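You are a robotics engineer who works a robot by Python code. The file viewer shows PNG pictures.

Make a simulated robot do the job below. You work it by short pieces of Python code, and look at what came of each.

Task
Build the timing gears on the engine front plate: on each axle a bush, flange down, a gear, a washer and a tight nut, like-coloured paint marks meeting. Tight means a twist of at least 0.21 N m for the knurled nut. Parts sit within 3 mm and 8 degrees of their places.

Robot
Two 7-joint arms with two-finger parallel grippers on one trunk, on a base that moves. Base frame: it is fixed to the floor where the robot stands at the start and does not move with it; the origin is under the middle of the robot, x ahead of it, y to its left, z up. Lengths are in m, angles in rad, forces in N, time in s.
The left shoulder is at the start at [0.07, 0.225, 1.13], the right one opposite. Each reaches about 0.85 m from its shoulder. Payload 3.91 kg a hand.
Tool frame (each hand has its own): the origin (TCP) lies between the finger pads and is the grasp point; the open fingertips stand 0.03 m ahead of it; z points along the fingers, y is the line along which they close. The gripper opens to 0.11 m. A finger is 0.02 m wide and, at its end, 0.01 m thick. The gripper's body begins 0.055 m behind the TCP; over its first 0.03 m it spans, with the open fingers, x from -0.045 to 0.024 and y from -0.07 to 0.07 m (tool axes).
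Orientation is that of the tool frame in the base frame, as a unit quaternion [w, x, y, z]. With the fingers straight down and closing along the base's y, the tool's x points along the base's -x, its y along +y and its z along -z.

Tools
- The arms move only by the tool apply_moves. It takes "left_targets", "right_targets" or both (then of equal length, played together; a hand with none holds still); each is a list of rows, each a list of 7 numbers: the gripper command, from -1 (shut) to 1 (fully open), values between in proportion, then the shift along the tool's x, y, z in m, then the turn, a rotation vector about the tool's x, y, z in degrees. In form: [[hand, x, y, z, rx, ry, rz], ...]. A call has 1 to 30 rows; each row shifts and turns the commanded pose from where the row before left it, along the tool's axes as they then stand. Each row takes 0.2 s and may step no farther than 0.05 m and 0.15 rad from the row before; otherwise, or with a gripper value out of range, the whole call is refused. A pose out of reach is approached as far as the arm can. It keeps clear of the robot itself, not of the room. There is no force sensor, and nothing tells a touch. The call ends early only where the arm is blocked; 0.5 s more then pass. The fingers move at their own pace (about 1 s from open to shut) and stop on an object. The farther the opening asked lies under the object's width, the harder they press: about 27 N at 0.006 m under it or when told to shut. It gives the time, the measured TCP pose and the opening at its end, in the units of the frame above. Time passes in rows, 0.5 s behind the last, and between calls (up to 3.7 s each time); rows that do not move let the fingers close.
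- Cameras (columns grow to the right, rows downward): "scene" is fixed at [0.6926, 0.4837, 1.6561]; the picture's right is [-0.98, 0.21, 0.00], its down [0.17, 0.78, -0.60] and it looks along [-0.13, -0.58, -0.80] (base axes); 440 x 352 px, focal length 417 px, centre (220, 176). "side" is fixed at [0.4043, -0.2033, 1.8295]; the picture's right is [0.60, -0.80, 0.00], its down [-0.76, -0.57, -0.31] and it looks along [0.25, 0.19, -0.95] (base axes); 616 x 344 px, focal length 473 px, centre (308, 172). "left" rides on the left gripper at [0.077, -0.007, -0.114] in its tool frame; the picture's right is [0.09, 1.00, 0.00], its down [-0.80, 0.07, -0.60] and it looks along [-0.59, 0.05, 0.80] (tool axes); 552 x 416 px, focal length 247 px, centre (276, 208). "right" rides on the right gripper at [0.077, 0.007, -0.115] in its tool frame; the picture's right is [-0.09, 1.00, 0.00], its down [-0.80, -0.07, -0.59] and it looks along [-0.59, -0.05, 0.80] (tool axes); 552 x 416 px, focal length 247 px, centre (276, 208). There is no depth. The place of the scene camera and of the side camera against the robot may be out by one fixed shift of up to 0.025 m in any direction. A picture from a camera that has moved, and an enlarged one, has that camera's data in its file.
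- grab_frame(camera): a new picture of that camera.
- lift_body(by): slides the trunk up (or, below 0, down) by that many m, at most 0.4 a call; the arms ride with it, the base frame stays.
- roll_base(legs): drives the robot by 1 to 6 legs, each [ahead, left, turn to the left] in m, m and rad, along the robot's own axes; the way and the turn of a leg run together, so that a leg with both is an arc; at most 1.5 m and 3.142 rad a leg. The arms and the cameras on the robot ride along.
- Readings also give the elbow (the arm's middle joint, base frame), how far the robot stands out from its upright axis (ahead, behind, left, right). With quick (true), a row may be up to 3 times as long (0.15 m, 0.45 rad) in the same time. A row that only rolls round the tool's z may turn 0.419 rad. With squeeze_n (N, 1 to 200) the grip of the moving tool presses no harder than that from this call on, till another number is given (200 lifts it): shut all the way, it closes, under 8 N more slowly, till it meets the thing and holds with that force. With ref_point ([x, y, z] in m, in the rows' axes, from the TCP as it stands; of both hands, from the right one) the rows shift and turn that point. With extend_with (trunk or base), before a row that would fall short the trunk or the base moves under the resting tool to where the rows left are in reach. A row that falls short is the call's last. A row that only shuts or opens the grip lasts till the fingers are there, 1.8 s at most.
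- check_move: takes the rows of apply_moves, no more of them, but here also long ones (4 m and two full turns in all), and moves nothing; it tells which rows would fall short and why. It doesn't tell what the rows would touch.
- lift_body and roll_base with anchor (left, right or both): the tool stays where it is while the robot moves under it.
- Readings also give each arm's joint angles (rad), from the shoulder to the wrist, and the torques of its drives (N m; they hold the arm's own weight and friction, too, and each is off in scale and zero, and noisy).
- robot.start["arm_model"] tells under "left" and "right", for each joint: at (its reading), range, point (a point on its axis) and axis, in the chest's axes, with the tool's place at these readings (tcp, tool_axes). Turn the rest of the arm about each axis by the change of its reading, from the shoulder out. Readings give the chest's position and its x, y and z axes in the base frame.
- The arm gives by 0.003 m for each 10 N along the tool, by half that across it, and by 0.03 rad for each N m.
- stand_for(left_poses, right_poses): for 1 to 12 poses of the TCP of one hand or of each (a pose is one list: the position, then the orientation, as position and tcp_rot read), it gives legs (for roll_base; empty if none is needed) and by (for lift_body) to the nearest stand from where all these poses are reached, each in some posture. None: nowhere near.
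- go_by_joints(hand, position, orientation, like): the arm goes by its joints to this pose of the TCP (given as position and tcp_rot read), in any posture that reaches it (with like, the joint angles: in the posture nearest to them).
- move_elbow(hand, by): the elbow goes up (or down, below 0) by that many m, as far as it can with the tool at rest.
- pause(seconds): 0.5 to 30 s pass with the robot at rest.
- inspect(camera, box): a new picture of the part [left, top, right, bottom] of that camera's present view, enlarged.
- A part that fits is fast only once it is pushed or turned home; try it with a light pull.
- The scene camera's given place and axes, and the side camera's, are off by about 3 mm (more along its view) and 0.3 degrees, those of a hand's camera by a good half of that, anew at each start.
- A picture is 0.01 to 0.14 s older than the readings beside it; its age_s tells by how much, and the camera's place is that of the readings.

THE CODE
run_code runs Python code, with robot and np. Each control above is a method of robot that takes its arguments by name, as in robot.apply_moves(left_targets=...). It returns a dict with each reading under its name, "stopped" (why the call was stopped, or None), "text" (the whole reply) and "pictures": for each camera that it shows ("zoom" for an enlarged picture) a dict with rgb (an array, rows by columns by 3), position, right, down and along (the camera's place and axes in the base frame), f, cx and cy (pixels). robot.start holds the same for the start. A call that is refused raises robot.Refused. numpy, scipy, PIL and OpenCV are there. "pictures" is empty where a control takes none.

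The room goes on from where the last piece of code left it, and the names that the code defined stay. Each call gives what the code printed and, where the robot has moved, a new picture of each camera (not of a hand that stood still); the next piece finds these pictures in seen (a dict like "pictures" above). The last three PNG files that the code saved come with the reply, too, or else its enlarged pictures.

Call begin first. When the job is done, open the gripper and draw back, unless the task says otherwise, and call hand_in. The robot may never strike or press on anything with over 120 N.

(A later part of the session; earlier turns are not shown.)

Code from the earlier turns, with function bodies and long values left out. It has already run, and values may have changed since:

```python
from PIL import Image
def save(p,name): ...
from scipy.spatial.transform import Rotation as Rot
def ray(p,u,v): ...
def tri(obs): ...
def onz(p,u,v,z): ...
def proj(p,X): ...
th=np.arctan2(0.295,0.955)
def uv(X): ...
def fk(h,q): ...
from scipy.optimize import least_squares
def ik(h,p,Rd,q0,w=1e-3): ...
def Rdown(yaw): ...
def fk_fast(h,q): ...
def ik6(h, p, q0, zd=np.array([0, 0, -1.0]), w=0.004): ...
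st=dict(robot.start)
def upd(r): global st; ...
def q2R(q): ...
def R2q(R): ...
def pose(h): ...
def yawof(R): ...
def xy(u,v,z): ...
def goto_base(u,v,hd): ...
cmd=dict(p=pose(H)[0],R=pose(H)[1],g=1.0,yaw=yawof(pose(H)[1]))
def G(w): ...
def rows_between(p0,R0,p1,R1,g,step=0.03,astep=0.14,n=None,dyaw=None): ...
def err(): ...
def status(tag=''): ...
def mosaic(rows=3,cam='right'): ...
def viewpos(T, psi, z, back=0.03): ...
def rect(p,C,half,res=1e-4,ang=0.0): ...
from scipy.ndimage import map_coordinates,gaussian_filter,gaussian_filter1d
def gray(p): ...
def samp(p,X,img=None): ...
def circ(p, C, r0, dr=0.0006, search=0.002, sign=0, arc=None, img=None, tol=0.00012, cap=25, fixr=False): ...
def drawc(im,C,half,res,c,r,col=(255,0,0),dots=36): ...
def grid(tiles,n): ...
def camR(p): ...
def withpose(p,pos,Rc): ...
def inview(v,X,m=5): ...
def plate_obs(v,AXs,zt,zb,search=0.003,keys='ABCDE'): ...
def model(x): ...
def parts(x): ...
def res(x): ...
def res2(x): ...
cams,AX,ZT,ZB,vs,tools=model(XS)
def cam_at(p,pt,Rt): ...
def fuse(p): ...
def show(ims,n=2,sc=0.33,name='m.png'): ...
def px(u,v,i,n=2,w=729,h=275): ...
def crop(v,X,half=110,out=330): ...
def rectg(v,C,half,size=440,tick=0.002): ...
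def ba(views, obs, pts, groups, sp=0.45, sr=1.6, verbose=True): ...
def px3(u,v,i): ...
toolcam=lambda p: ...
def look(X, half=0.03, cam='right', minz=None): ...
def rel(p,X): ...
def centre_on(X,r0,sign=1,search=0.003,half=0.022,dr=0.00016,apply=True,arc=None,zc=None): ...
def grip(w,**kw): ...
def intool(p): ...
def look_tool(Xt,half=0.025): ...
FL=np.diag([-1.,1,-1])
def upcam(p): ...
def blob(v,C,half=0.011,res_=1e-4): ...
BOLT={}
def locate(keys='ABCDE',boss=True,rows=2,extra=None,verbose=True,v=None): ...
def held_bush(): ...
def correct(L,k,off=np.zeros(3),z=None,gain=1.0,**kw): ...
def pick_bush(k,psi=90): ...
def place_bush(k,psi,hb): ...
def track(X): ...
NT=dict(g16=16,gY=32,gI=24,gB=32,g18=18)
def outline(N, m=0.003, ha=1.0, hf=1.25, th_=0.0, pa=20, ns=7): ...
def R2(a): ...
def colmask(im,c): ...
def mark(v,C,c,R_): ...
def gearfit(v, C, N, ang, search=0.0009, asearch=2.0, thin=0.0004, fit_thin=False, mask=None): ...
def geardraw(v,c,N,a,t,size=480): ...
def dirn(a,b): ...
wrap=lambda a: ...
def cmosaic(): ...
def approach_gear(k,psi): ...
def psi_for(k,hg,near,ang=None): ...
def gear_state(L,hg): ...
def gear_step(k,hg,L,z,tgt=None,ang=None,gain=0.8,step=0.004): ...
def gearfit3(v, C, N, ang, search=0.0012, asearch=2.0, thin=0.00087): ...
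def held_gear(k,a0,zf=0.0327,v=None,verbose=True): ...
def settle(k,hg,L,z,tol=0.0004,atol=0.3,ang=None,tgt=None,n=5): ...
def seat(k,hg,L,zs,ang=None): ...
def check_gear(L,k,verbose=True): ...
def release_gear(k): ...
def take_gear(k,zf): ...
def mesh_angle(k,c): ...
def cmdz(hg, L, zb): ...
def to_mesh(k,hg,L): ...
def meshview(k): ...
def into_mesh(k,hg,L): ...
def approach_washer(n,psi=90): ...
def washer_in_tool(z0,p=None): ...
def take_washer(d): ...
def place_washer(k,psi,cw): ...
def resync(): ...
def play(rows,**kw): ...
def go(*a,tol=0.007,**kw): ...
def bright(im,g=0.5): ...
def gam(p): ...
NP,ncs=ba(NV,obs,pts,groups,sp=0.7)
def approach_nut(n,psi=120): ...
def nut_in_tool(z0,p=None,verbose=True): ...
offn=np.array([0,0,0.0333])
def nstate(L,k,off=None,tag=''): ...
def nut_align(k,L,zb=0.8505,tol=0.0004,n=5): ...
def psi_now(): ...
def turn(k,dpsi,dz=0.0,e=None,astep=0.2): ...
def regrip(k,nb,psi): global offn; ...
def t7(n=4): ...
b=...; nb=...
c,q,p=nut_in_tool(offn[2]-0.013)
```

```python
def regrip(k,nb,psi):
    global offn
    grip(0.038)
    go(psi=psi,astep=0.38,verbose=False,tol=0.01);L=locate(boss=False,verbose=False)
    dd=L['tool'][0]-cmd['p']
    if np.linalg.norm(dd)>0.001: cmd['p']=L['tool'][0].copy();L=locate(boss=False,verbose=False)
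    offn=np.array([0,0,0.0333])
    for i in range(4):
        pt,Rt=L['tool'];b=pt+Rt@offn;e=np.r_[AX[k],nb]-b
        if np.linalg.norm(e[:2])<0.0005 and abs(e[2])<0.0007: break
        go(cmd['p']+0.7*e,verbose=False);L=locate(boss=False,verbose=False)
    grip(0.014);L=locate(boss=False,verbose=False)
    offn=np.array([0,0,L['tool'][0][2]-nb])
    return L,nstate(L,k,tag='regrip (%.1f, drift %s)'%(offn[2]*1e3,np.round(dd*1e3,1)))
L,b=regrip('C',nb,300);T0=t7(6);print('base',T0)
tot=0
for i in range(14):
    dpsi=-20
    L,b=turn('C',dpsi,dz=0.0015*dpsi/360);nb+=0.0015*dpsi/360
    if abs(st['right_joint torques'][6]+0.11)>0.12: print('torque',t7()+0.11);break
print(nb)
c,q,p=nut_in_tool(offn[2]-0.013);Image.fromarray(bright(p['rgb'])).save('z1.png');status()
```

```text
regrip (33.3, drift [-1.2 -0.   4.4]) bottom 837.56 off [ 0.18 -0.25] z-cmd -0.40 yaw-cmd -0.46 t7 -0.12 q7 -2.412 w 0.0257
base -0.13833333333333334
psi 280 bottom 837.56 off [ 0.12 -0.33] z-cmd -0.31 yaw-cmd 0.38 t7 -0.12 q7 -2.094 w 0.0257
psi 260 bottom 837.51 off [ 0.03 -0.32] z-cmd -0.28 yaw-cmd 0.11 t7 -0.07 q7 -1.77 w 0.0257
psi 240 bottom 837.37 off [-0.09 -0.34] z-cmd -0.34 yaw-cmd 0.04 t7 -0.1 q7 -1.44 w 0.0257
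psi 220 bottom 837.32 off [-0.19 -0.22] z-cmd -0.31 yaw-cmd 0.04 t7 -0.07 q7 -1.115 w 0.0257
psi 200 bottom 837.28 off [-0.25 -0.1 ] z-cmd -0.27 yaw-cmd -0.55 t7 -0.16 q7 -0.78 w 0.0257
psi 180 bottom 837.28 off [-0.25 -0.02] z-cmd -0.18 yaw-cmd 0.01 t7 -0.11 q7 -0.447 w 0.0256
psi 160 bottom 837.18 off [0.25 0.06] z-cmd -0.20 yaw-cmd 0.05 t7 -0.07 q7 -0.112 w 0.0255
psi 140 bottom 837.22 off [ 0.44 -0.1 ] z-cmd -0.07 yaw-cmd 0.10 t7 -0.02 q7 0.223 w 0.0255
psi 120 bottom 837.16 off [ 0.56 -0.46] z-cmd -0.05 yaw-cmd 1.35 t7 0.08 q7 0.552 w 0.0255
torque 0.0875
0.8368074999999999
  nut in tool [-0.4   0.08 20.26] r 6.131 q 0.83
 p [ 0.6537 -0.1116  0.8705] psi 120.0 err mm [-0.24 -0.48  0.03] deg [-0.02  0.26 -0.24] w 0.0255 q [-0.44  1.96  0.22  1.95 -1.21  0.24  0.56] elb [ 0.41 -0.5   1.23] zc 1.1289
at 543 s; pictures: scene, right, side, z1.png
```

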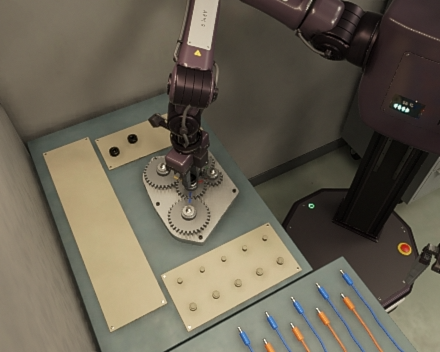

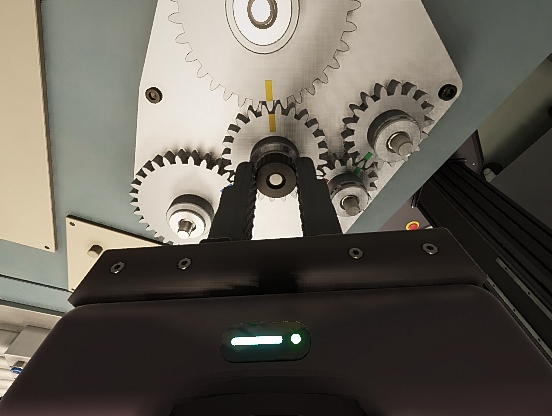

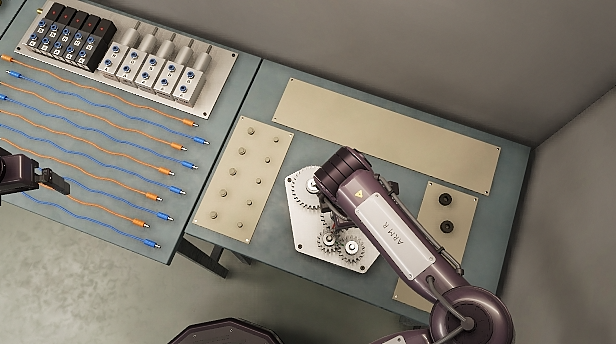

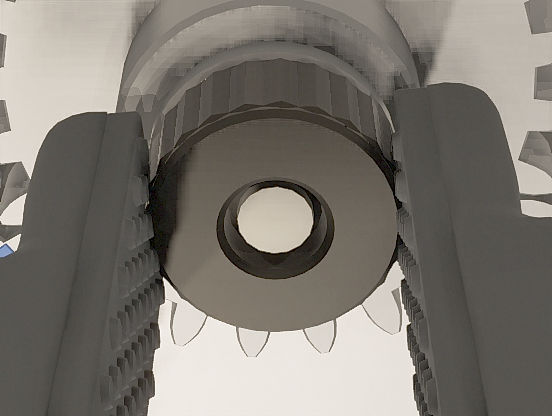

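```python
def knurl(p,c,NK=24):
    u_=upcam(p);cc=FL@c;a=np.pi+np.linspace(-np.radians(52.5),np.radians(52.5),420,endpoint=False)
    G_=gam(p);pr_=np.mean([samp(u_,np.stack([cc[0]+0.0133*np.cos(a),cc[1]+0.0133*np.sin(a),np.full(len(a),cc[2]-dz)],-1),G_) for dz in np.arange(0.003,0.009,0.0005)],0)
    g=np.abs(np.gradient(gaussian_filter1d(pr_,1.5)));g=np.minimum(g,np.percentile(g,90))
    return a,pr_,g
a,pr_,g=knurl(p,c)
for NK in range(16,52,2): print(NK,round(abs(((g-g.mean())*np.exp(1j*NK*a)).sum()),1),round(abs(((pr_-gaussian_filter1d(pr_,40))*np.exp(1j*NK*a)).sum())),end=' | ')
print()
strips=[]
def strip(p,c):
    u_=upcam(p);cc=FL@c;a=np.pi+np.linspace(-np.radians(60),np.radians(60),960);zz=np.linspace(0.012,-0.001,60)
    X=np.stack([np.tile(cc[0]+0.0133*np.cos(a),(60,1)),np.tile(cc[1]+0.0133*np.sin(a),(60,1)),np.tile((cc[2]-zz)[:,None],(1,960))],-1)
    s_=np.nan_to_num(samp(u_,X,gam(p)));lo,hi=np.percentile(s_[10:45,100:860],[1,99]);return np.clip((s_-lo)/(hi-lo)*255,0,255).astype(np.uint8)
strips.append(strip(p,c))
for i in range(6):
    L,b=turn('C',-5);c,q,p=nut_in_tool(0.0203);strips.append(strip(p,c))
    if st['right_joint torques'][6]+0.11>0.36: break
print(st['text'])
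Image.fromarray(np.vstack(strips)).save('z1.png')
```

```text
16 19.7 667 | 18 10.5 304 | 20 43.3 1293 | 22 19.6 980 | 24 37.0 683 | 26 30.1 1004 | 28 11.5 240 | 30 9.5 520 | 32 14.8 135 | 34 16.1 321 | 36 4.0 450 | 38 8.1 288 | 40 19.5 372 | 42 16.0 272 | 44 25.3 430 | 46 61.7 345 | 48 35.9 271 | 50 15.2 371 | 
psi 115 bottom 837.17 off [ 0.4  -0.46] z-cmd -0.04 yaw-cmd 0.14 t7 0.06 q7 0.641 w 0.0255
  nut in tool [-0.32  0.09 20.3 ] r 6.134 q 0.83
psi 110 bottom 837.19 off [ 0.42 -0.53] z-cmd -0.02 yaw-cmd 0.41 t7 0.06 q7 0.721 w 0.0255
  nut in tool [-0.34  0.09 20.3 ] r 6.140 q 0.87
psi 105 bottom 837.24 off [ 0.37 -0.52] z-cmd 0.03 yaw-cmd 0.58 t7 0.05 q7 0.806 w 0.0255
  nut in tool [-0.31  0.09 20.3 ] r 6.137 q 0.94
psi 100 bottom 837.30 off [ 0.33 -0.53] z-cmd 0.09 yaw-cmd 1.21 t7 0.09 q7 0.89 w 0.0255
  nut in tool [-0.26  0.09 20.3 ] r 6.142 q 0.96
psi 95 bottom 837.29 off [ 0.23 -0.47] z-cmd 0.08 yaw-cmd 0.62 t7 0.09 q7 0.972 w 0.0255
  nut in tool [-0.21  0.09 20.3 ] r 6.133 q 0.91
psi 90 bottom 837.33 off [ 0.2  -0.49] z-cmd 0.12 yaw-cmd 0.52 t7 0.1 q7 1.068 w 0.0257
  nut in tool [-0.13  0.09 20.3 ] r 6.133 q 0.82
clock: 546.6
left_position: [0.3103, 0.3308, 1.0487]
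left_tcp_rot: [-0.001, -0.402, 0.916, 0.0]
left_gripper_width: 0.1101
left_joint angles: [2.327, 0.469, -2.03, 1.635, -1.464, 0.653, 2.615]
left_joint torques: [15.87, -0.36, 6.84, -4.26, 0.05, 0.05, -0.07]
left_elbow: [0.0104, 0.3116, 1.3076]
right_position: [0.6532, -0.1115, 0.8706]
right_tcp_rot: [0.002, 0.806, -0.592, -0.001]
right_gripper_width: 0.0257
right_joint angles: [-0.463, 1.934, 0.269, 1.946, -1.25, 0.22, 1.068]
right_joint torques: [11.04, 7.26, 9.24, -2.42, 0.6, -0.56, 0.1]
right_elbow: [0.543, -0.3665, 1.221]
right joints allow a turn about the tool's z of: [1.92, -4.363]
trunk travel left (down, up): [-0.625, 0.315]
robot x, y, heading: [0.0797, -0.1252, 0.831]
stands out: [0.544, 0.265, 0.42, 0.582]
chest position: [0.0829, -0.1235, 1.1289]
chest axes: [[0.6771, 0.7359, -0.0034], [-0.7359, 0.6771, 0.0015], [0.0034, 0.0015, 1.0]]
at 547 s; pictures: scene, right, side, z1.png
```

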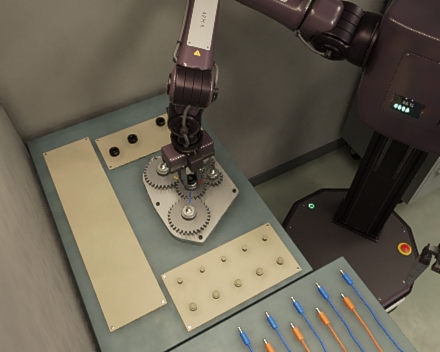

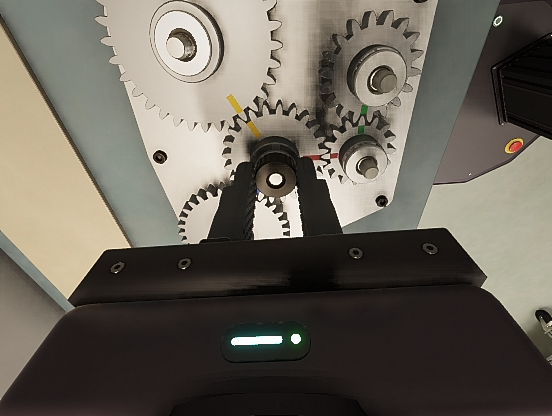

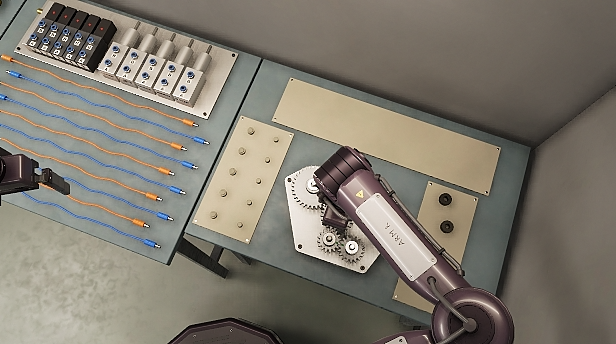

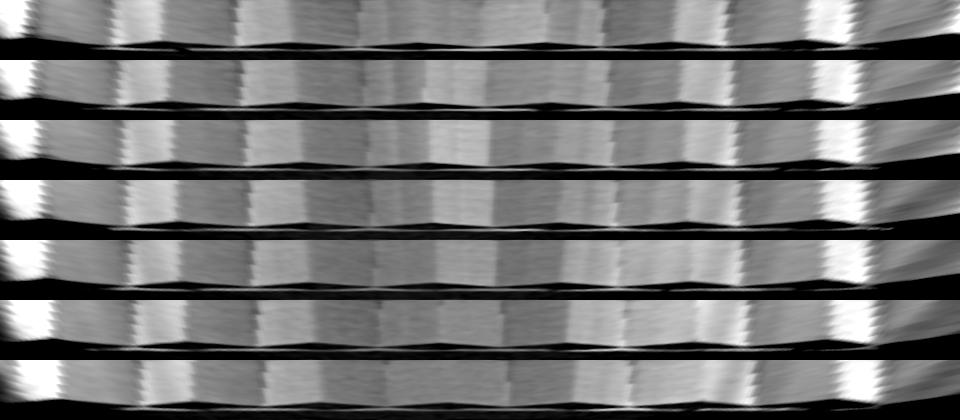

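```python
strips=[strip(p,c)]
for i in range(8):
    L,b=turn('C',-8);c,q,p=nut_in_tool(0.0203);strips.append(strip(p,c))
    if st['right_joint torques'][6]+0.11>0.40: break
print(st['right_joint torques'])
Image.fromarray(np.vstack(strips)).save('z1.png')
```

```text
psi 82 bottom 837.32 off [ 0.1  -0.42] z-cmd 0.11 yaw-cmd 0.80 t7 0.12 q7 1.199 w 0.0257
  nut in tool [-0.06  0.07 20.3 ] r 6.129 q 0.80
psi 74 bottom 837.52 off [-0.05  0.34] z-cmd 0.31 yaw-cmd 0.75 t7 0.08 q7 1.337 w 0.0259
  nut in tool [ 0.89  0.06 20.3 ] r 6.135 q 0.95
psi 66 bottom 837.74 off [0.04 0.55] z-cmd 0.53 yaw-cmd 0.53 t7 0.01 q7 1.478 w 0.0259
  nut in tool [ 1.19  0.07 20.3 ] r 6.128 q 0.99
psi 58 bottom 837.98 off [0.19 0.48] z-cmd 0.77 yaw-cmd 0.12 t7 0.0 q7 1.635 w 0.0255
  nut in tool [ 1.22  0.13 20.3 ] r 6.114 q 0.92
psi 50 bottom 837.99 off [0.23 0.43] z-cmd 0.78 yaw-cmd 0.94 t7 0.14 q7 1.761 w 0.0258
  nut in tool [ 1.22  0.11 20.3 ] r 6.101 q 0.78
psi 42 bottom 837.98 off [0.12 0.06] z-cmd 0.77 yaw-cmd 0.67 t7 0.07 q7 1.899 w 0.026
  nut in tool [ 0.8   0.15 20.3 ] r 6.092 q 0.72
psi 34 bottom 837.99 off [0.61 0.75] z-cmd 0.78 yaw-cmd 0.44 t7 -0.02 q7 2.042 w 0.0259
  nut in tool [ 1.68  0.12 20.3 ] r 6.100 q 0.77
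psi 26 bottom 837.96 off [0.42 0.38] z-cmd 0.75 yaw-cmd -0.19 t7 -0.05 q7 2.182 w 0.0255
  nut in tool [ 1.12  0.11 20.3 ] r 5.974 q 0.69
[10.65, 7.36, 7.96, -1.77, -0.3, -0.35, -0.05]
at 551 s; pictures: scene, right, side, z1.png
```

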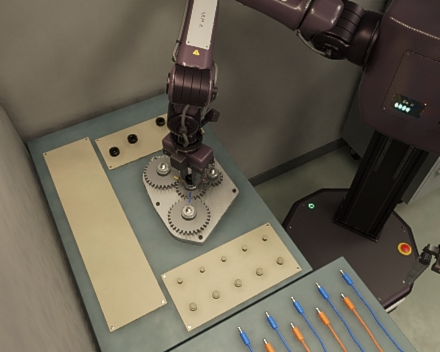

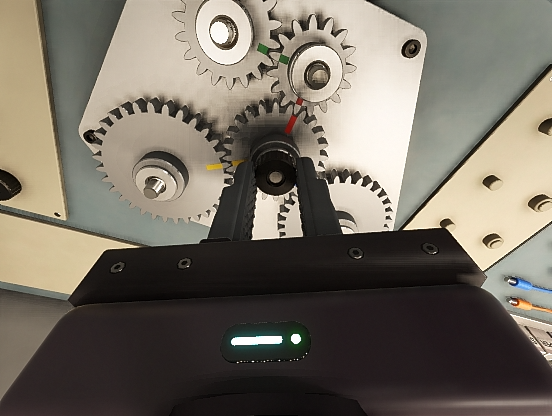

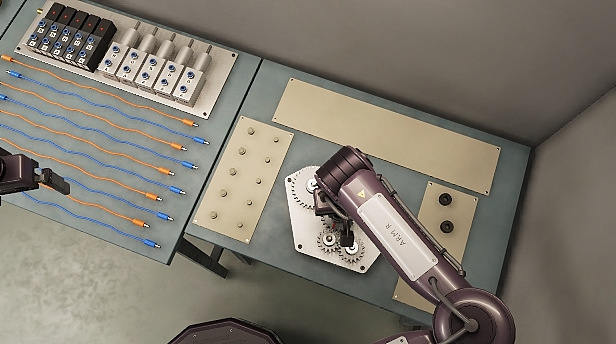

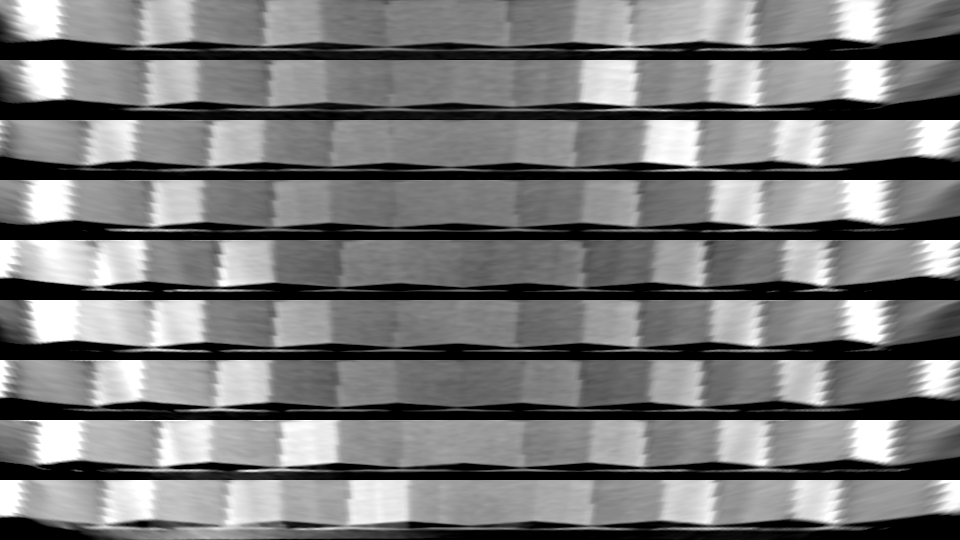

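```python
def kphase(p,c):
    # knurl phase (deg, mod 15) in the upright tool frame, from facet edges and the zigzag of the upper rim
    u_=upcam(p);cc=FL@c;G_=gam(p);a=np.pi+np.linspace(-np.radians(45),np.radians(45),720,endpoint=False)
    def band(dz,r=0.0133): return np.mean([samp(u_,np.stack([cc[0]+r*np.cos(a),cc[1]+r*np.sin(a),np.full(len(a),cc[2]-d)],-1),G_) for d in dz],0)
    pr_=band(np.arange(0.003,0.009,0.0005));g=np.abs(np.gradient(gaussian_filter1d(pr_,2)));g=np.minimum(g,np.percentile(g,92))
    z48=((g-g.mean())*np.exp(1j*48*a)).sum()
    zz=band(np.arange(0.0012,0.0021,0.0001))/gaussian_filter1d(pr_,2);z24=((zz-gaussian_filter1d(zz,60))*np.exp(1j*24*a)).sum()
    f=np.degrees(np.angle(z48))/48;c24=np.degrees(np.angle(-z24))/24
    ph=c24+((f-c24+3.75)%7.5-3.75)
    return ph%15,c24%15,abs(z48)/np.abs(g-g.mean()).sum()
def nut_angle(L,z0=0.0203):
    c,q,p=nut_in_tool(z0,verbose=False);ph,c24,qq=kphase(p,c);yw=np.degrees(yawof(L['tool'][1]))
    return (ph+yw)%15,(c24+yw)%15,qq,c
nb=0.8372
L,b=regrip('C',nb,150)
print('g',cmd['g'],st['right_gripper_width'],'base',t7(6));print(nut_angle(L))
for i in range(8):
    go(psi=psi_now()-5,verbose=False);tq=[st['right_joint torques'][6]];q7=[st['right_joint angles'][6]]
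    if i>=4:
        for j in range(3): upd(robot.pause(seconds=0.5));tq.append(st['right_joint torques'][6]);q7.append(st['right_joint angles'][6])
    L=locate(boss=False,verbose=False);na=nut_angle(L)
    print('psi %.0f'%psi_now(),'torque',np.round(np.array(tq)+0.11,2),q7,'lag %.2f'%wrap(np.degrees(yawof(L['tool'][1])-cmd['yaw'])),'nut angle %.1f %.1f q %.2f'%na[:3],np.round(na[3]*1e3,2),st['right_gripper_width'])
```

```text
regrip (33.8, drift [ 0.9 -0.5  1. ]) bottom 837.20 off [-0.46  0.14] z-cmd 0.21 yaw-cmd -0.14 t7 -0.15 q7 0.105 w 0.0255
g -0.7454545454545454 0.0255 base -0.15333333333333335
(np.float64(4.433265061614804), np.float64(4.297479802650344), np.float64(0.30016726014640577), array([0.0011, 0.0001, 0.0203]))
psi 145 torque [0.13] [0.183] lag 0.45 nut angle 4.0 4.1 q 0.22 [ 0.5   0.15 20.3 ] 0.0255
psi 140 torque [0.21] [0.264] lag 0.73 nut angle 3.7 3.6 q 0.28 [ 0.23  0.15 20.3 ] 0.0255
psi 135 torque [0.19] [0.346] lag 0.65 nut angle 3.3 3.1 q 0.32 [ 0.9   0.08 20.3 ] 0.026
psi 130 torque [0.2] [0.424] lag 1.13 nut angle 3.1 2.6 q 0.26 [ 0.68  0.13 20.3 ] 0.0262
psi 125 torque [ 0.09  0.04 -0.01  0.04] [0.517, 0.518, 0.518, 0.518] lag -0.01 nut angle 2.2 2.2 q 0.16 [ 1.33  0.1  20.3 ] 0.0259
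psi 120 torque [ 0.16  0.07  0.1  -0.02] [0.597, 0.599, 0.599, 0.6] lag -0.21 nut angle 1.8 2.3 q 0.26 [ 0.91  0.1  20.3 ] 0.0259
psi 115 torque [0.07 0.09 0.08 0.04] [0.689, 0.689, 0.689, 0.689] lag -0.23 nut angle 2.0 2.1 q 0.25 [ 0.33  0.09 20.3 ] 0.0253
psi 110 torque [0.14 0.13 0.07 0.05] [0.759, 0.763, 0.763, 0.763] lag -0.08 nut angle 1.2 1.6 q 0.24 [ 1.19  0.1  20.3 ] 0.0254
at 568 s; pictures: scene, right, side, 2867_zoom.png, 2868_zoom.png, 2869_zoom.png
```

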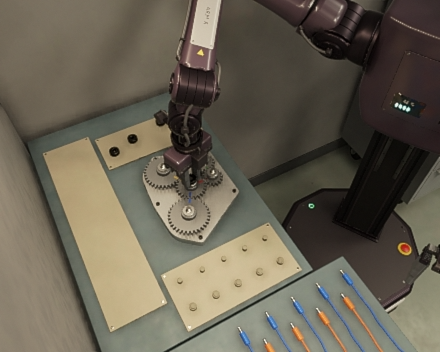

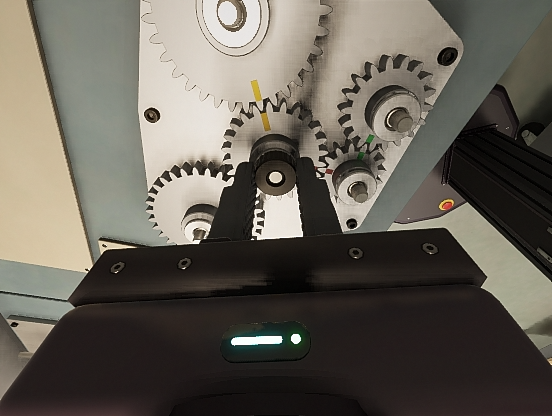

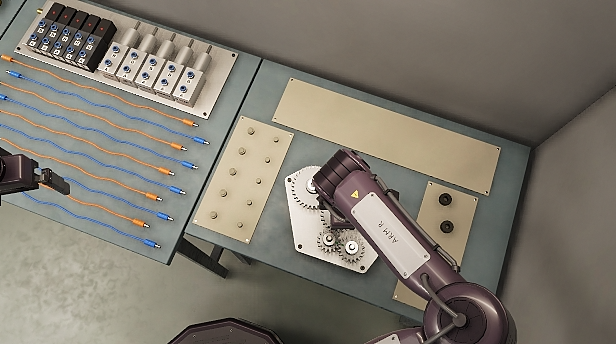

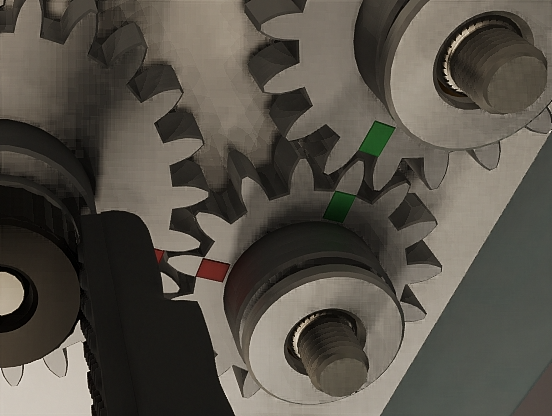

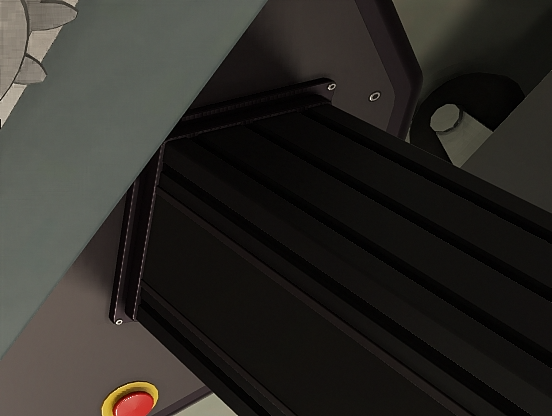

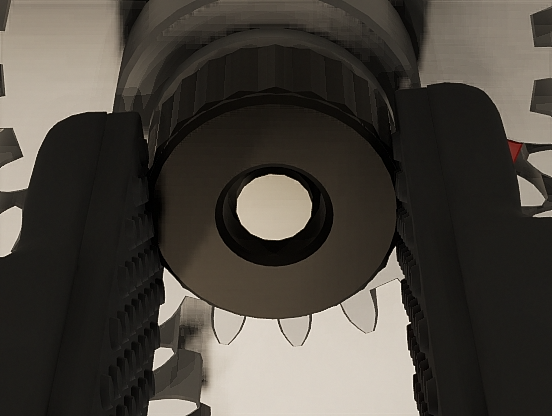

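```python
for v,X in [(ncs[0],NP[1]),(ncs[2],NP[3]),(ncs[3],NP[3])]:
    a=np.linspace(0,2*np.pi,1440,endpoint=False)
    pr_=np.mean([samp(v,np.stack([X[0]+r*np.cos(a),X[1]+r*np.sin(a),np.full(len(a),X[2]-0.001)],-1)) for r in np.arange(0.0132,0.0139,0.0001)],0)
    F=np.abs(np.fft.rfft(pr_));print(np.argsort(-F[12:60])[:4]+12,np.round(np.sort(F[12:60])[::-1][:4]))
c,q,p=nut_in_tool(0.0203);u_=upcam(p)
im=rect(u_,FL@c,0.0145,4e-5).astype(float).mean(2);hp=im-gaussian_filter(im,12)
Image.fromarray(np.clip(128+hp*25,0,255).astype(np.uint8)).save('z1.png')
```

```text
[24 22 26 25] [8949. 2390. 2045. 1623.]
[24 23 25 22] [9571. 2611. 2093. 1119.]
[24 23 25 22] [9496. 3482. 2437. 1768.]
  nut in tool [ 1.19  0.1  20.3 ] r 6.105 q 0.90
at 568 s; pictures: z1.png
```

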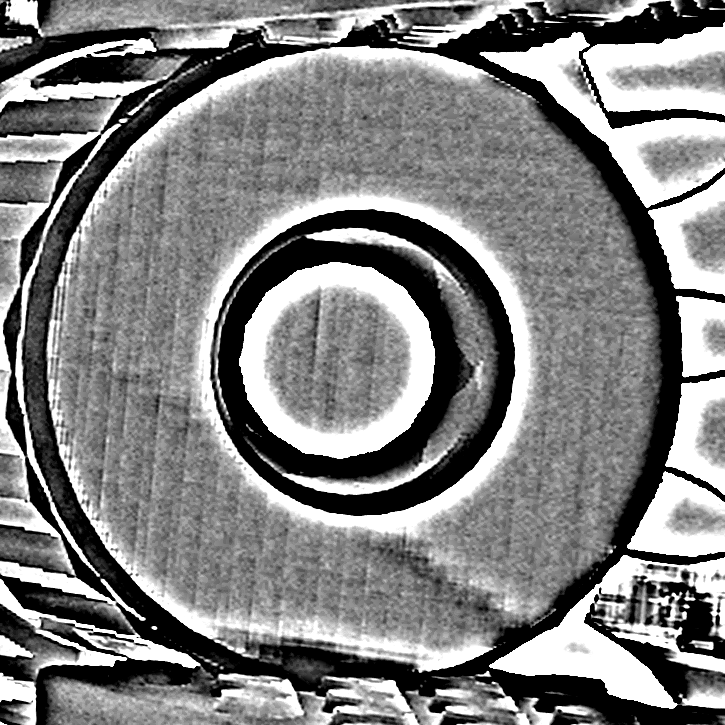

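```python
def report(tag=''):
    tq=st['right_joint torques'];L=locate(boss=False,verbose=False);na=nut_angle(L)
    print(tag,'psi %.0f'%psi_now(),'torque %.2f'%(tq[6]+0.125),'t56',tq[4:6],'lag %.2f'%wrap(np.degrees(yawof(L['tool'][1])-cmd['yaw'])),'nut angle %.1f %.1f'%na[:2],np.round(na[3][:2]*1e3,2),'w',st['right_gripper_width'],'z %.1f'%(L['tool'][0][2]*1e3))
    return L,na
L,b=regrip('C',nb,200);report('open->grip')
grip(0.0);report('shut')
for dps in (5,5,5,12,12,12,23,23,23):
    go(psi=psi_now()-dps,astep=0.418,verbose=False);report('step %d'%dps)
```

```text
regrip (34.1, drift [-0.8  1.3 -0.2]) bottom 837.20 off [-0.24 -0.13] z-cmd 0.83 yaw-cmd -0.43 t7 -0.12 q7 -0.705 w 0.0251
open->grip psi 200 torque 0.01 t56 [-0.24, 0.1] lag -0.43 nut angle 2.5 1.8 [0.86 0.25] w 0.0251 z 871.3
shut psi 200 torque -0.05 t56 [-0.36, -0.13] lag -0.41 nut angle 2.8 2.0 [0.9  0.32] w 0.0251 z 871.3
step 5 psi 195 torque 0.24 t56 [-0.52, -0.39] lag 1.15 nut angle 1.5 1.7 [1.42 0.01] w 0.0256 z 871.3
step 5 psi 190 torque 0.08 t56 [-0.28, -0.17] lag -0.02 nut angle 1.1 1.5 [0.63 0.09] w 0.0259 z 871.4
step 5 psi 185 torque 0.14 t56 [-0.55, -0.3] lag 1.11 nut angle 0.4 0.3 [1.26 0.06] w 0.0261 z 871.3
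step 12 psi 173 torque 0.10 t56 [-0.64, -0.83] lag 0.47 nut angle 0.0 15.0 [1.36 0.11] w 0.0258 z 871.3
step 12 psi 161 torque 0.29 t56 [-0.56, -0.04] lag 0.65 nut angle 14.7 14.7 [0.94 0.09] w 0.0257 z 871.3
step 12 psi 149 torque 0.12 t56 [-0.4, -0.25] lag 0.59 nut angle 14.4 14.3 [0.6  0.08] w 0.0261 z 871.2
step 23 psi 126 torque 0.12 t56 [-0.26, 0.05] lag 0.15 nut angle 14.1 13.9 [0.59 0.07] w 0.0261 z 871.2
step 23 psi 103 torque 0.28 t56 [-0.32, -0.17] lag 1.00 nut angle 13.5 13.9 [0.12 0.18] w 0.0257 z 871.2
step 23 psi 80 torque 0.01 t56 [-0.15, -0.08] lag -0.39 nut angle 13.4 13.2 [-0.23  0.13] w 0.0253 z 871.2
at 578 s; pictures: scene, right, side, 3023_zoom.png, 3024_zoom.png, 3025_zoom.png
```

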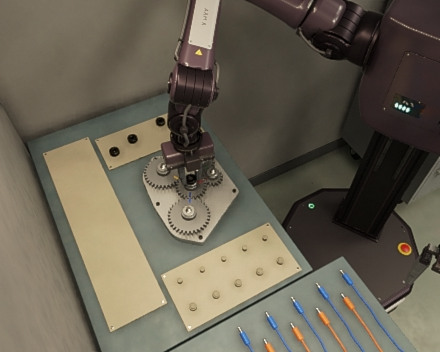

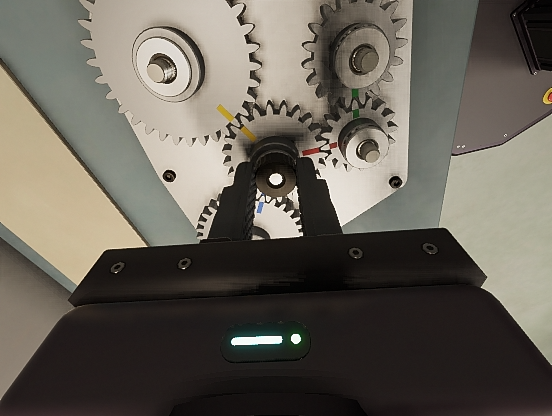

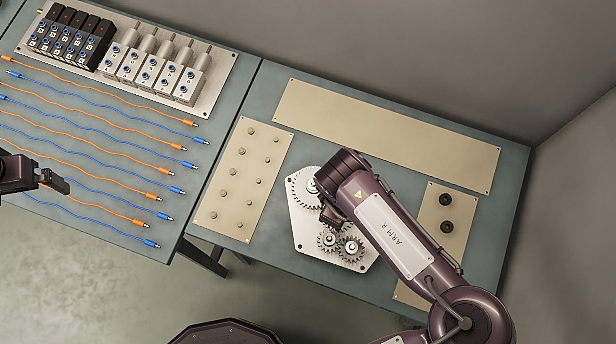

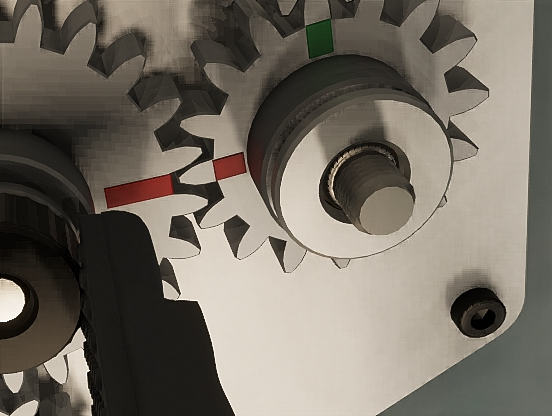

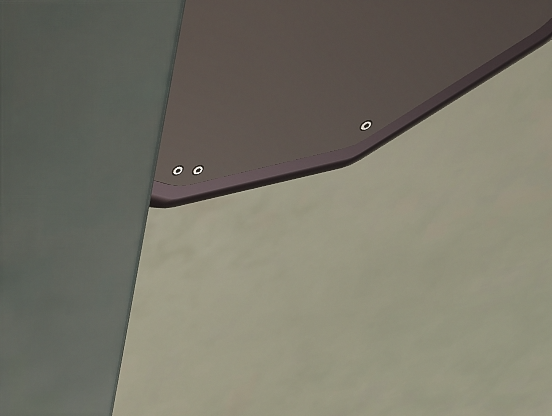

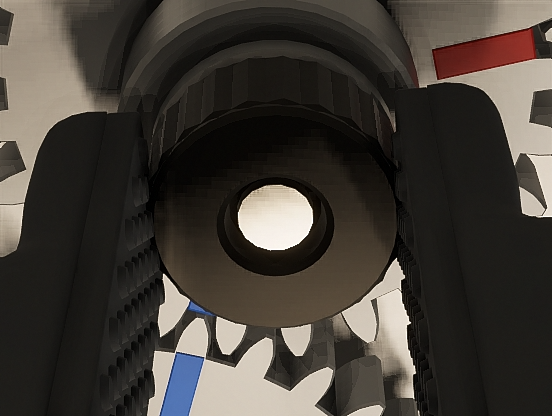

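```python
grip(0.04);go(np.r_[cmd['p'][:2],0.91],step=0.012,verbose=False)
PV=[]
for psi in (60,150,240):
    go(viewpos(np.r_[AX['C'],0],psi,0.91,0.01),psi=psi,verbose=False);L=locate(boss=False,keys='ABDE');PV.append(L)
o=[]
for L in PV:
    f=circ(L,np.r_[AX['C'],0.8502],0.00615,dr=0.00016,search=0.0015,sign=0,img=gam(L));print(f);o.append((L,*proj(L,f[0])))
X,e=tri(o);print((X[:2]-AX['C'])*1e3,X[2],np.array(e)*1e3)
for kk in NT: check_gear(PV[1],kk)
show([PV[1]],1,0.6)
```

```text
locate ['b1', 'b3', 'Bt', 'Dt', 'Et'] max res 0.7 tool-cmd mm [ 0.8  -1.39  0.6 ] deg [-0.15 -0.04 -0.18] sd [0.1  0.09 0.1  1.27 1.08 0.42]
locate ['b4', 'At', 'Bt'] max res 0.2 tool-cmd mm [ 0.45 -0.48  0.5 ] deg [-0.13  0.13 -0.2 ] sd [0.13 0.15 0.1  1.58 1.89 0.44]
locate ['b1', 'b3', 'Bt', 'Dt'] max res 0.8 tool-cmd mm [ 0.27 -0.51  0.21] deg [-0.06  0.3   0.02] sd [0.15 0.18 0.11 1.83 1.38 0.75]
(array([ 0.6537, -0.1113,  0.8502]), np.float64(0.006140546490595997), 0.975)
(array([ 0.6541, -0.1111,  0.8502]), np.float64(0.0061439567668512005), 0.9916666666666667)
(array([ 0.654 , -0.1111,  0.8502]), np.float64(0.0058826843743287), 0.6083333333333333)
[ 0.0303 -0.1179] 0.8498391580831581 [0.1006 0.1442 0.1035]
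on plate g16 off mm [ 0.81 -0.08] angle off 2.32 q 0.33
on plate gY off mm [ 0.16 -0.36] angle off -0.88 q 0.30
on plate gI off mm [0.32 0.63] angle off -1.31 q 0.39
on plate gB off mm [ 0.24 -0.06] angle off 1.18 q 0.35
on plate g18 off mm [ 0.23 -0.56] angle off -2.23 q 0.46
at 587 s; pictures: scene, right, side, m.png
```

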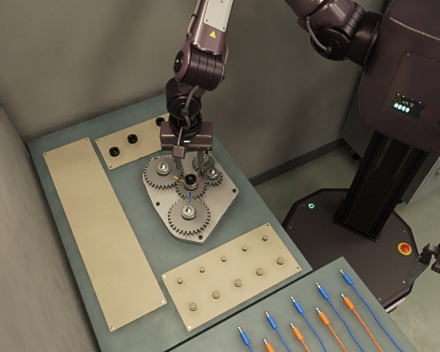

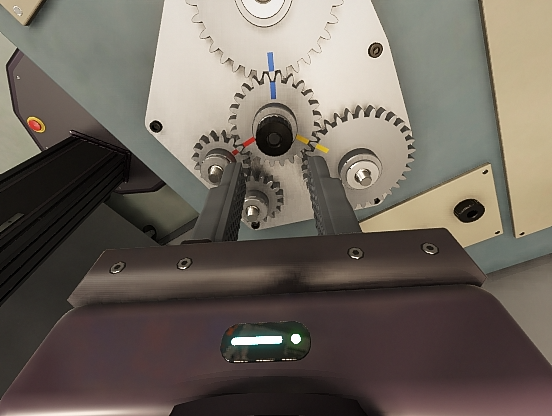

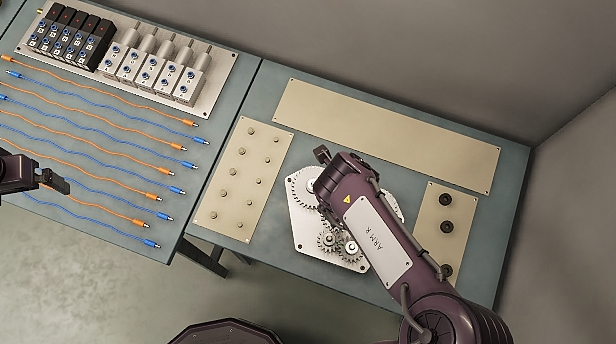

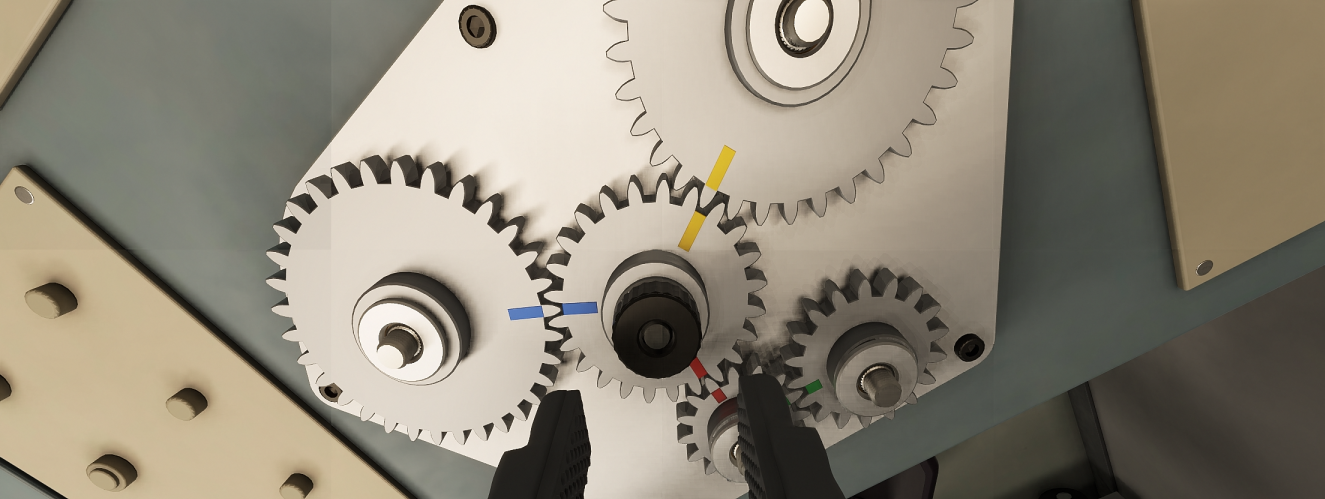

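```python
DONE={'C'};ZN=0.8498;BUSY=set()
def locate(keys='ABCDE',boss=False,rows=2,verbose=True,v=None):
    if v is None: v=fuse(mosaic(rows))
    cur=v;G_=gam(v) if DONE else None;gray(v)
    for it in range(2):
        obs=[];sr=0.003 if it==0 else 0.0008
        for j,X in BOLT.items():
            if inview(cur,X,30):
                f=blob(cur,X)
                if f and 0.0046<f[1]<0.006 and np.linalg.norm(f[0]-X)<sr+0.001: obs.append(('b%d'%j,X,proj(cur,f[0]),0.6))
        for k in keys:
            if k in BUSY: continue
            try:
                if k in DONE:
                    X=np.r_[AX[k],ZN]
                    if inview(cur,X,40):
                        f=circ(cur,X,0.00615,search=max(sr,0.001),fixr=True,img=G_)
                        if f: f=circ(cur,f[0],0.00615,dr=0.0,search=0.0002,img=G_)
                        if f and f[2]>0.7 and abs(f[1]-0.00615)<0.0001: obs.append((k+'n',X,proj(cur,f[0]),0.6))
                else:
                    X=np.r_[AX[k],ZT]
                    if inview(cur,X,30):
                        f=circ(cur,X,0.00397,search=sr if it else 0.0025,fixr=True)
                        if f: f=circ(cur,f[0],0.00397,dr=0.0,search=0.0002)
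                        if f and f[2]>0.7 and abs(f[1]-0.00397)<0.00009: obs.append((k+'t',X,proj(cur,f[0]),0.35))
                    X=np.r_[AX[k]+WOFF[k],0.8368]
                    if inview(cur,X,40):
                        f=circ(cur,X,0.01328,dr=0.0,search=sr,sign=-1)
                        if f and f[2]>0.6 and abs(f[1]-0.01328)<0.00015: obs.append((k+'w',X,proj(cur,f[0]),0.7))
            except AttributeError: pass
        def mod(a):
            pt=v['tool'][0]+a[:3]/1e3;Rt=Rot.from_rotvec(a[3:]/1e3).as_matrix()@v['tool'][1]
            c=cam_at(v,pt,Rt);c['tool']=(pt,Rt);return c
        def fn(a):
            c=mod(a);return np.r_[np.concatenate([(proj(c,X)-U)/s_ for _,X,U,s_ in obs]+[np.zeros(0)]),a[:3]/1.0,a[3:]/np.array([2.5,2.5,4])]
        s=least_squares(fn,np.zeros(6),loss='cauchy' if it else 'soft_l1',f_scale=2);cur=mod(s.x)
    sd=np.sqrt(np.diag(np.linalg.inv(s.jac.T@s.jac)));pt,Rt=cur['tool'];cur['obs']=[o[0] for o in obs];cur['sd']=sd
    if verbose: print('locate',cur['obs'],'max res',np.round(np.abs(s.fun[:-6]).max(),1) if obs else None,'tool-cmd mm',np.round((pt-cmd['p'])*1e3,2),'deg',np.round(np.degrees(Rot.from_matrix(Rt@cmd['R'].T).as_rotvec()),2),'sd',np.round(sd,2))
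    return cur
WOFF=dict(A=np.array([0.1,0.4])/1e3,B=np.array([0.03,-0.4])/1e3,D=np.array([0,0.2])/1e3,E=np.array([0.2,0.3])/1e3)
def take_nut(n,psi):
    p,f,d=approach_nut(n,psi);assert f[2]>0.55 and np.linalg.norm(d)<0.005,(f,d)
    go(np.r_[(cmd['p']+0.8*d)[:2],0.8195],step=0.006,verbose=False)
    for i in range(3):
        c,q,p=nut_in_tool(0.0203);assert q>0.5
        if abs(c[0])<0.0005 and abs(c[1])<0.0015: break
        e=cmd['R']@np.r_[c[:2],0];assert np.linalg.norm(e)<0.004
        go(cmd['p']+0.7*e,verbose=False)
    w=grip(0.0);print('width',w);assert 0.024<w<0.028
    go(cmd['p']+[0,0,0.015],step=0.005,verbose=False)
    go(np.r_[cmd['p'][:2],0.905],verbose=False)
    c,q,p=nut_in_tool(0.0203);return c,p
def start_nut(k,psi,c):
    global offn
    offn=np.array([c[0],0,0.0333])
    go(np.r_[AX[k],0.905],psi=(psi_now()+psi)/2,verbose=False)
    go(np.r_[AX[k],0.890],psi=psi,verbose=False);BUSY.clear();BUSY.add(k)
    L=locate()
    if np.linalg.norm(L['tool'][0]-cmd['p'])>0.0012: cmd['p']=L['tool'][0].copy();L=locate()
    L=nut_align(k,L,tol=0.0005)
    b=nstate(L,k);zc=cmd['p'][2]-b[2]
    for zb in (0.847,0.8445,0.8425,0.841,0.8398):
        e=AX[k]-b[:2]
        go(np.r_[cmd['p'][:2]+0.3*e,zc+zb],verbose=False);L=locate(verbose=False);b=nstate(L,k,tag='%.1f'%(zb*1e3))
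        if b[2]-zb>0.0013: break
    return L,b
c,p=take_nut(5,170)
L,b=start_nut('E',305,c);status()
c,q,p=nut_in_tool(0.0203);Image.fromarray(bright(p['rgb'])).save('z1.png')
```

```text
seen [ 643.83 -371.8   800.1 ] r 6.111 q 0.98 in tool [ 1.63  0.13 40.11]
  nut in tool [-0.59 -1.12 20.3 ] r 6.147 q 1.00
  nut in tool [ 0.29 -0.48 20.3 ] r 6.126 q 1.00
width 0.0262
  nut in tool [-0.01  0.   20.3 ] r 5.940 q 0.65
locate ['b4', 'Cn', 'Dt', 'Dw'] max res 0.8 tool-cmd mm [-0.03 -0.32  0.79] deg [-0.11  0.22 -0.61] sd [0.14 0.09 0.23 1.71 2.11 1.28]
 bottom 857.49 off [-0.15 -0.39] z-cmd 0.79 yaw-cmd -0.61 t7 -0.11 q7 -2.587 w 0.0262
 bottom 850.83 off [-0.06 -0.34] z-cmd 1.12 yaw-cmd -0.74 t7 -0.13 q7 -2.585 w 0.0262
 bottom 850.83 off [-0.06 -0.34] z-cmd 1.12 yaw-cmd -0.74 t7 -0.13 q7 -2.585 w 0.0262
847.0 bottom 846.79 off [-0.5  -0.46] z-cmd 0.91 yaw-cmd -0.74 t7 -0.14 q7 -2.585 w 0.0262
844.5 bottom 844.57 off [-0.05  0.  ] z-cmd 1.19 yaw-cmd -0.27 t7 -0.15 q7 -2.592 w 0.0262
842.5 bottom 843.96 off [-0.38  0.1 ] z-cmd 2.58 yaw-cmd -0.26 t7 -0.09 q7 -2.592 w 0.0262
 p [ 0.6098 -0.1752  0.8774] psi 305.0 err mm [-1.    1.08  2.72] deg [-0.14  0.29 -0.34] w 0.0262 q [-0.02  2.3  -0.43  2.22 -0.78  0.34 -2.59] elb [ 0.34 -0.49  1.32] zc 1.129
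  nut in tool [ 0.16  0.06 20.3 ] r 5.950 q 0.67
at 602 s; pictures: scene, right, side, z1.png
```

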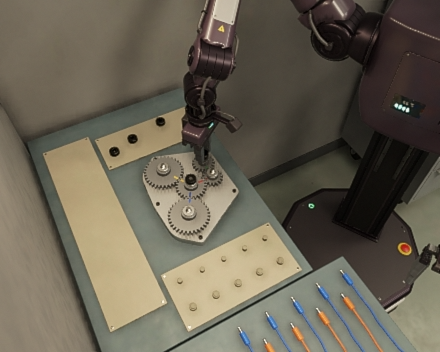

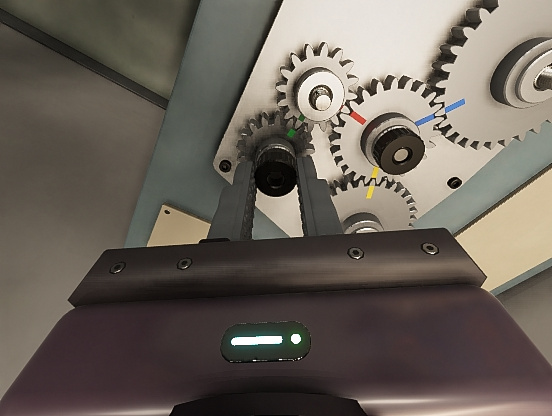

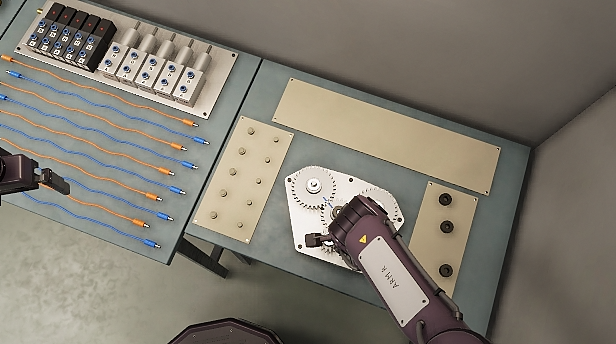

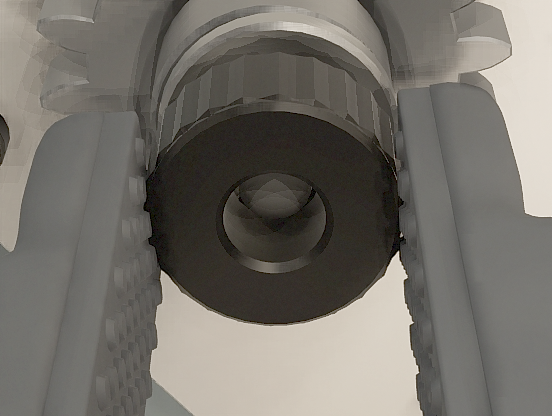

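```python
def stroke(k,segs):
    for dps in segs:
        L,b=turn(k,-dps,dz=-0.0015*dps/360)
        if st['right_joint torques'][6]+0.11>0.13: print('torque up');return L,b,True
    return L,b,False
L,b,hit=stroke('E',[78]*4);print(L['obs'],L['sd']);status()
c,q,p=nut_in_tool(0.0203);Image.fromarray(bright(p['rgb'])).save('z1.png')
```

```text
psi 227 bottom 843.27 off [0.12 0.25] z-cmd 2.22 yaw-cmd 0.34 t7 -0.09 q7 -1.295 w 0.0262
psi 149 bottom 843.27 off [ 0.35 -0.09] z-cmd 2.54 yaw-cmd 0.14 t7 -0.06 q7 0.024 w 0.0262
psi 71 bottom 841.15 off [ 0.45 -0.43] z-cmd 0.74 yaw-cmd -0.10 t7 -0.09 q7 1.37 w 0.0262
psi -7 bottom 842.63 off [-0.41 -0.19] z-cmd 2.55 yaw-cmd 0.03 t7 -0.08 q7 2.728 w 0.0262
['b3', 'b4', 'Dt', 'Dw'] [0.1601 0.1408 0.2027 1.9566 2.0828 1.146 ]
 p [ 0.6098 -0.176   0.8758] psi -7.0 err mm [-1.    0.28  2.42] deg [-0.03  0.34 -0.65] w 0.0262 q [ 0.31  1.92 -0.48  2.17 -1.26  0.19  2.73] elb [ 0.34 -0.55  1.22] zc 1.1276
  nut in tool [ 0.21  0.35 20.3 ] r 5.884 q 0.66
at 611 s; pictures: scene, right, side, z1.png
```

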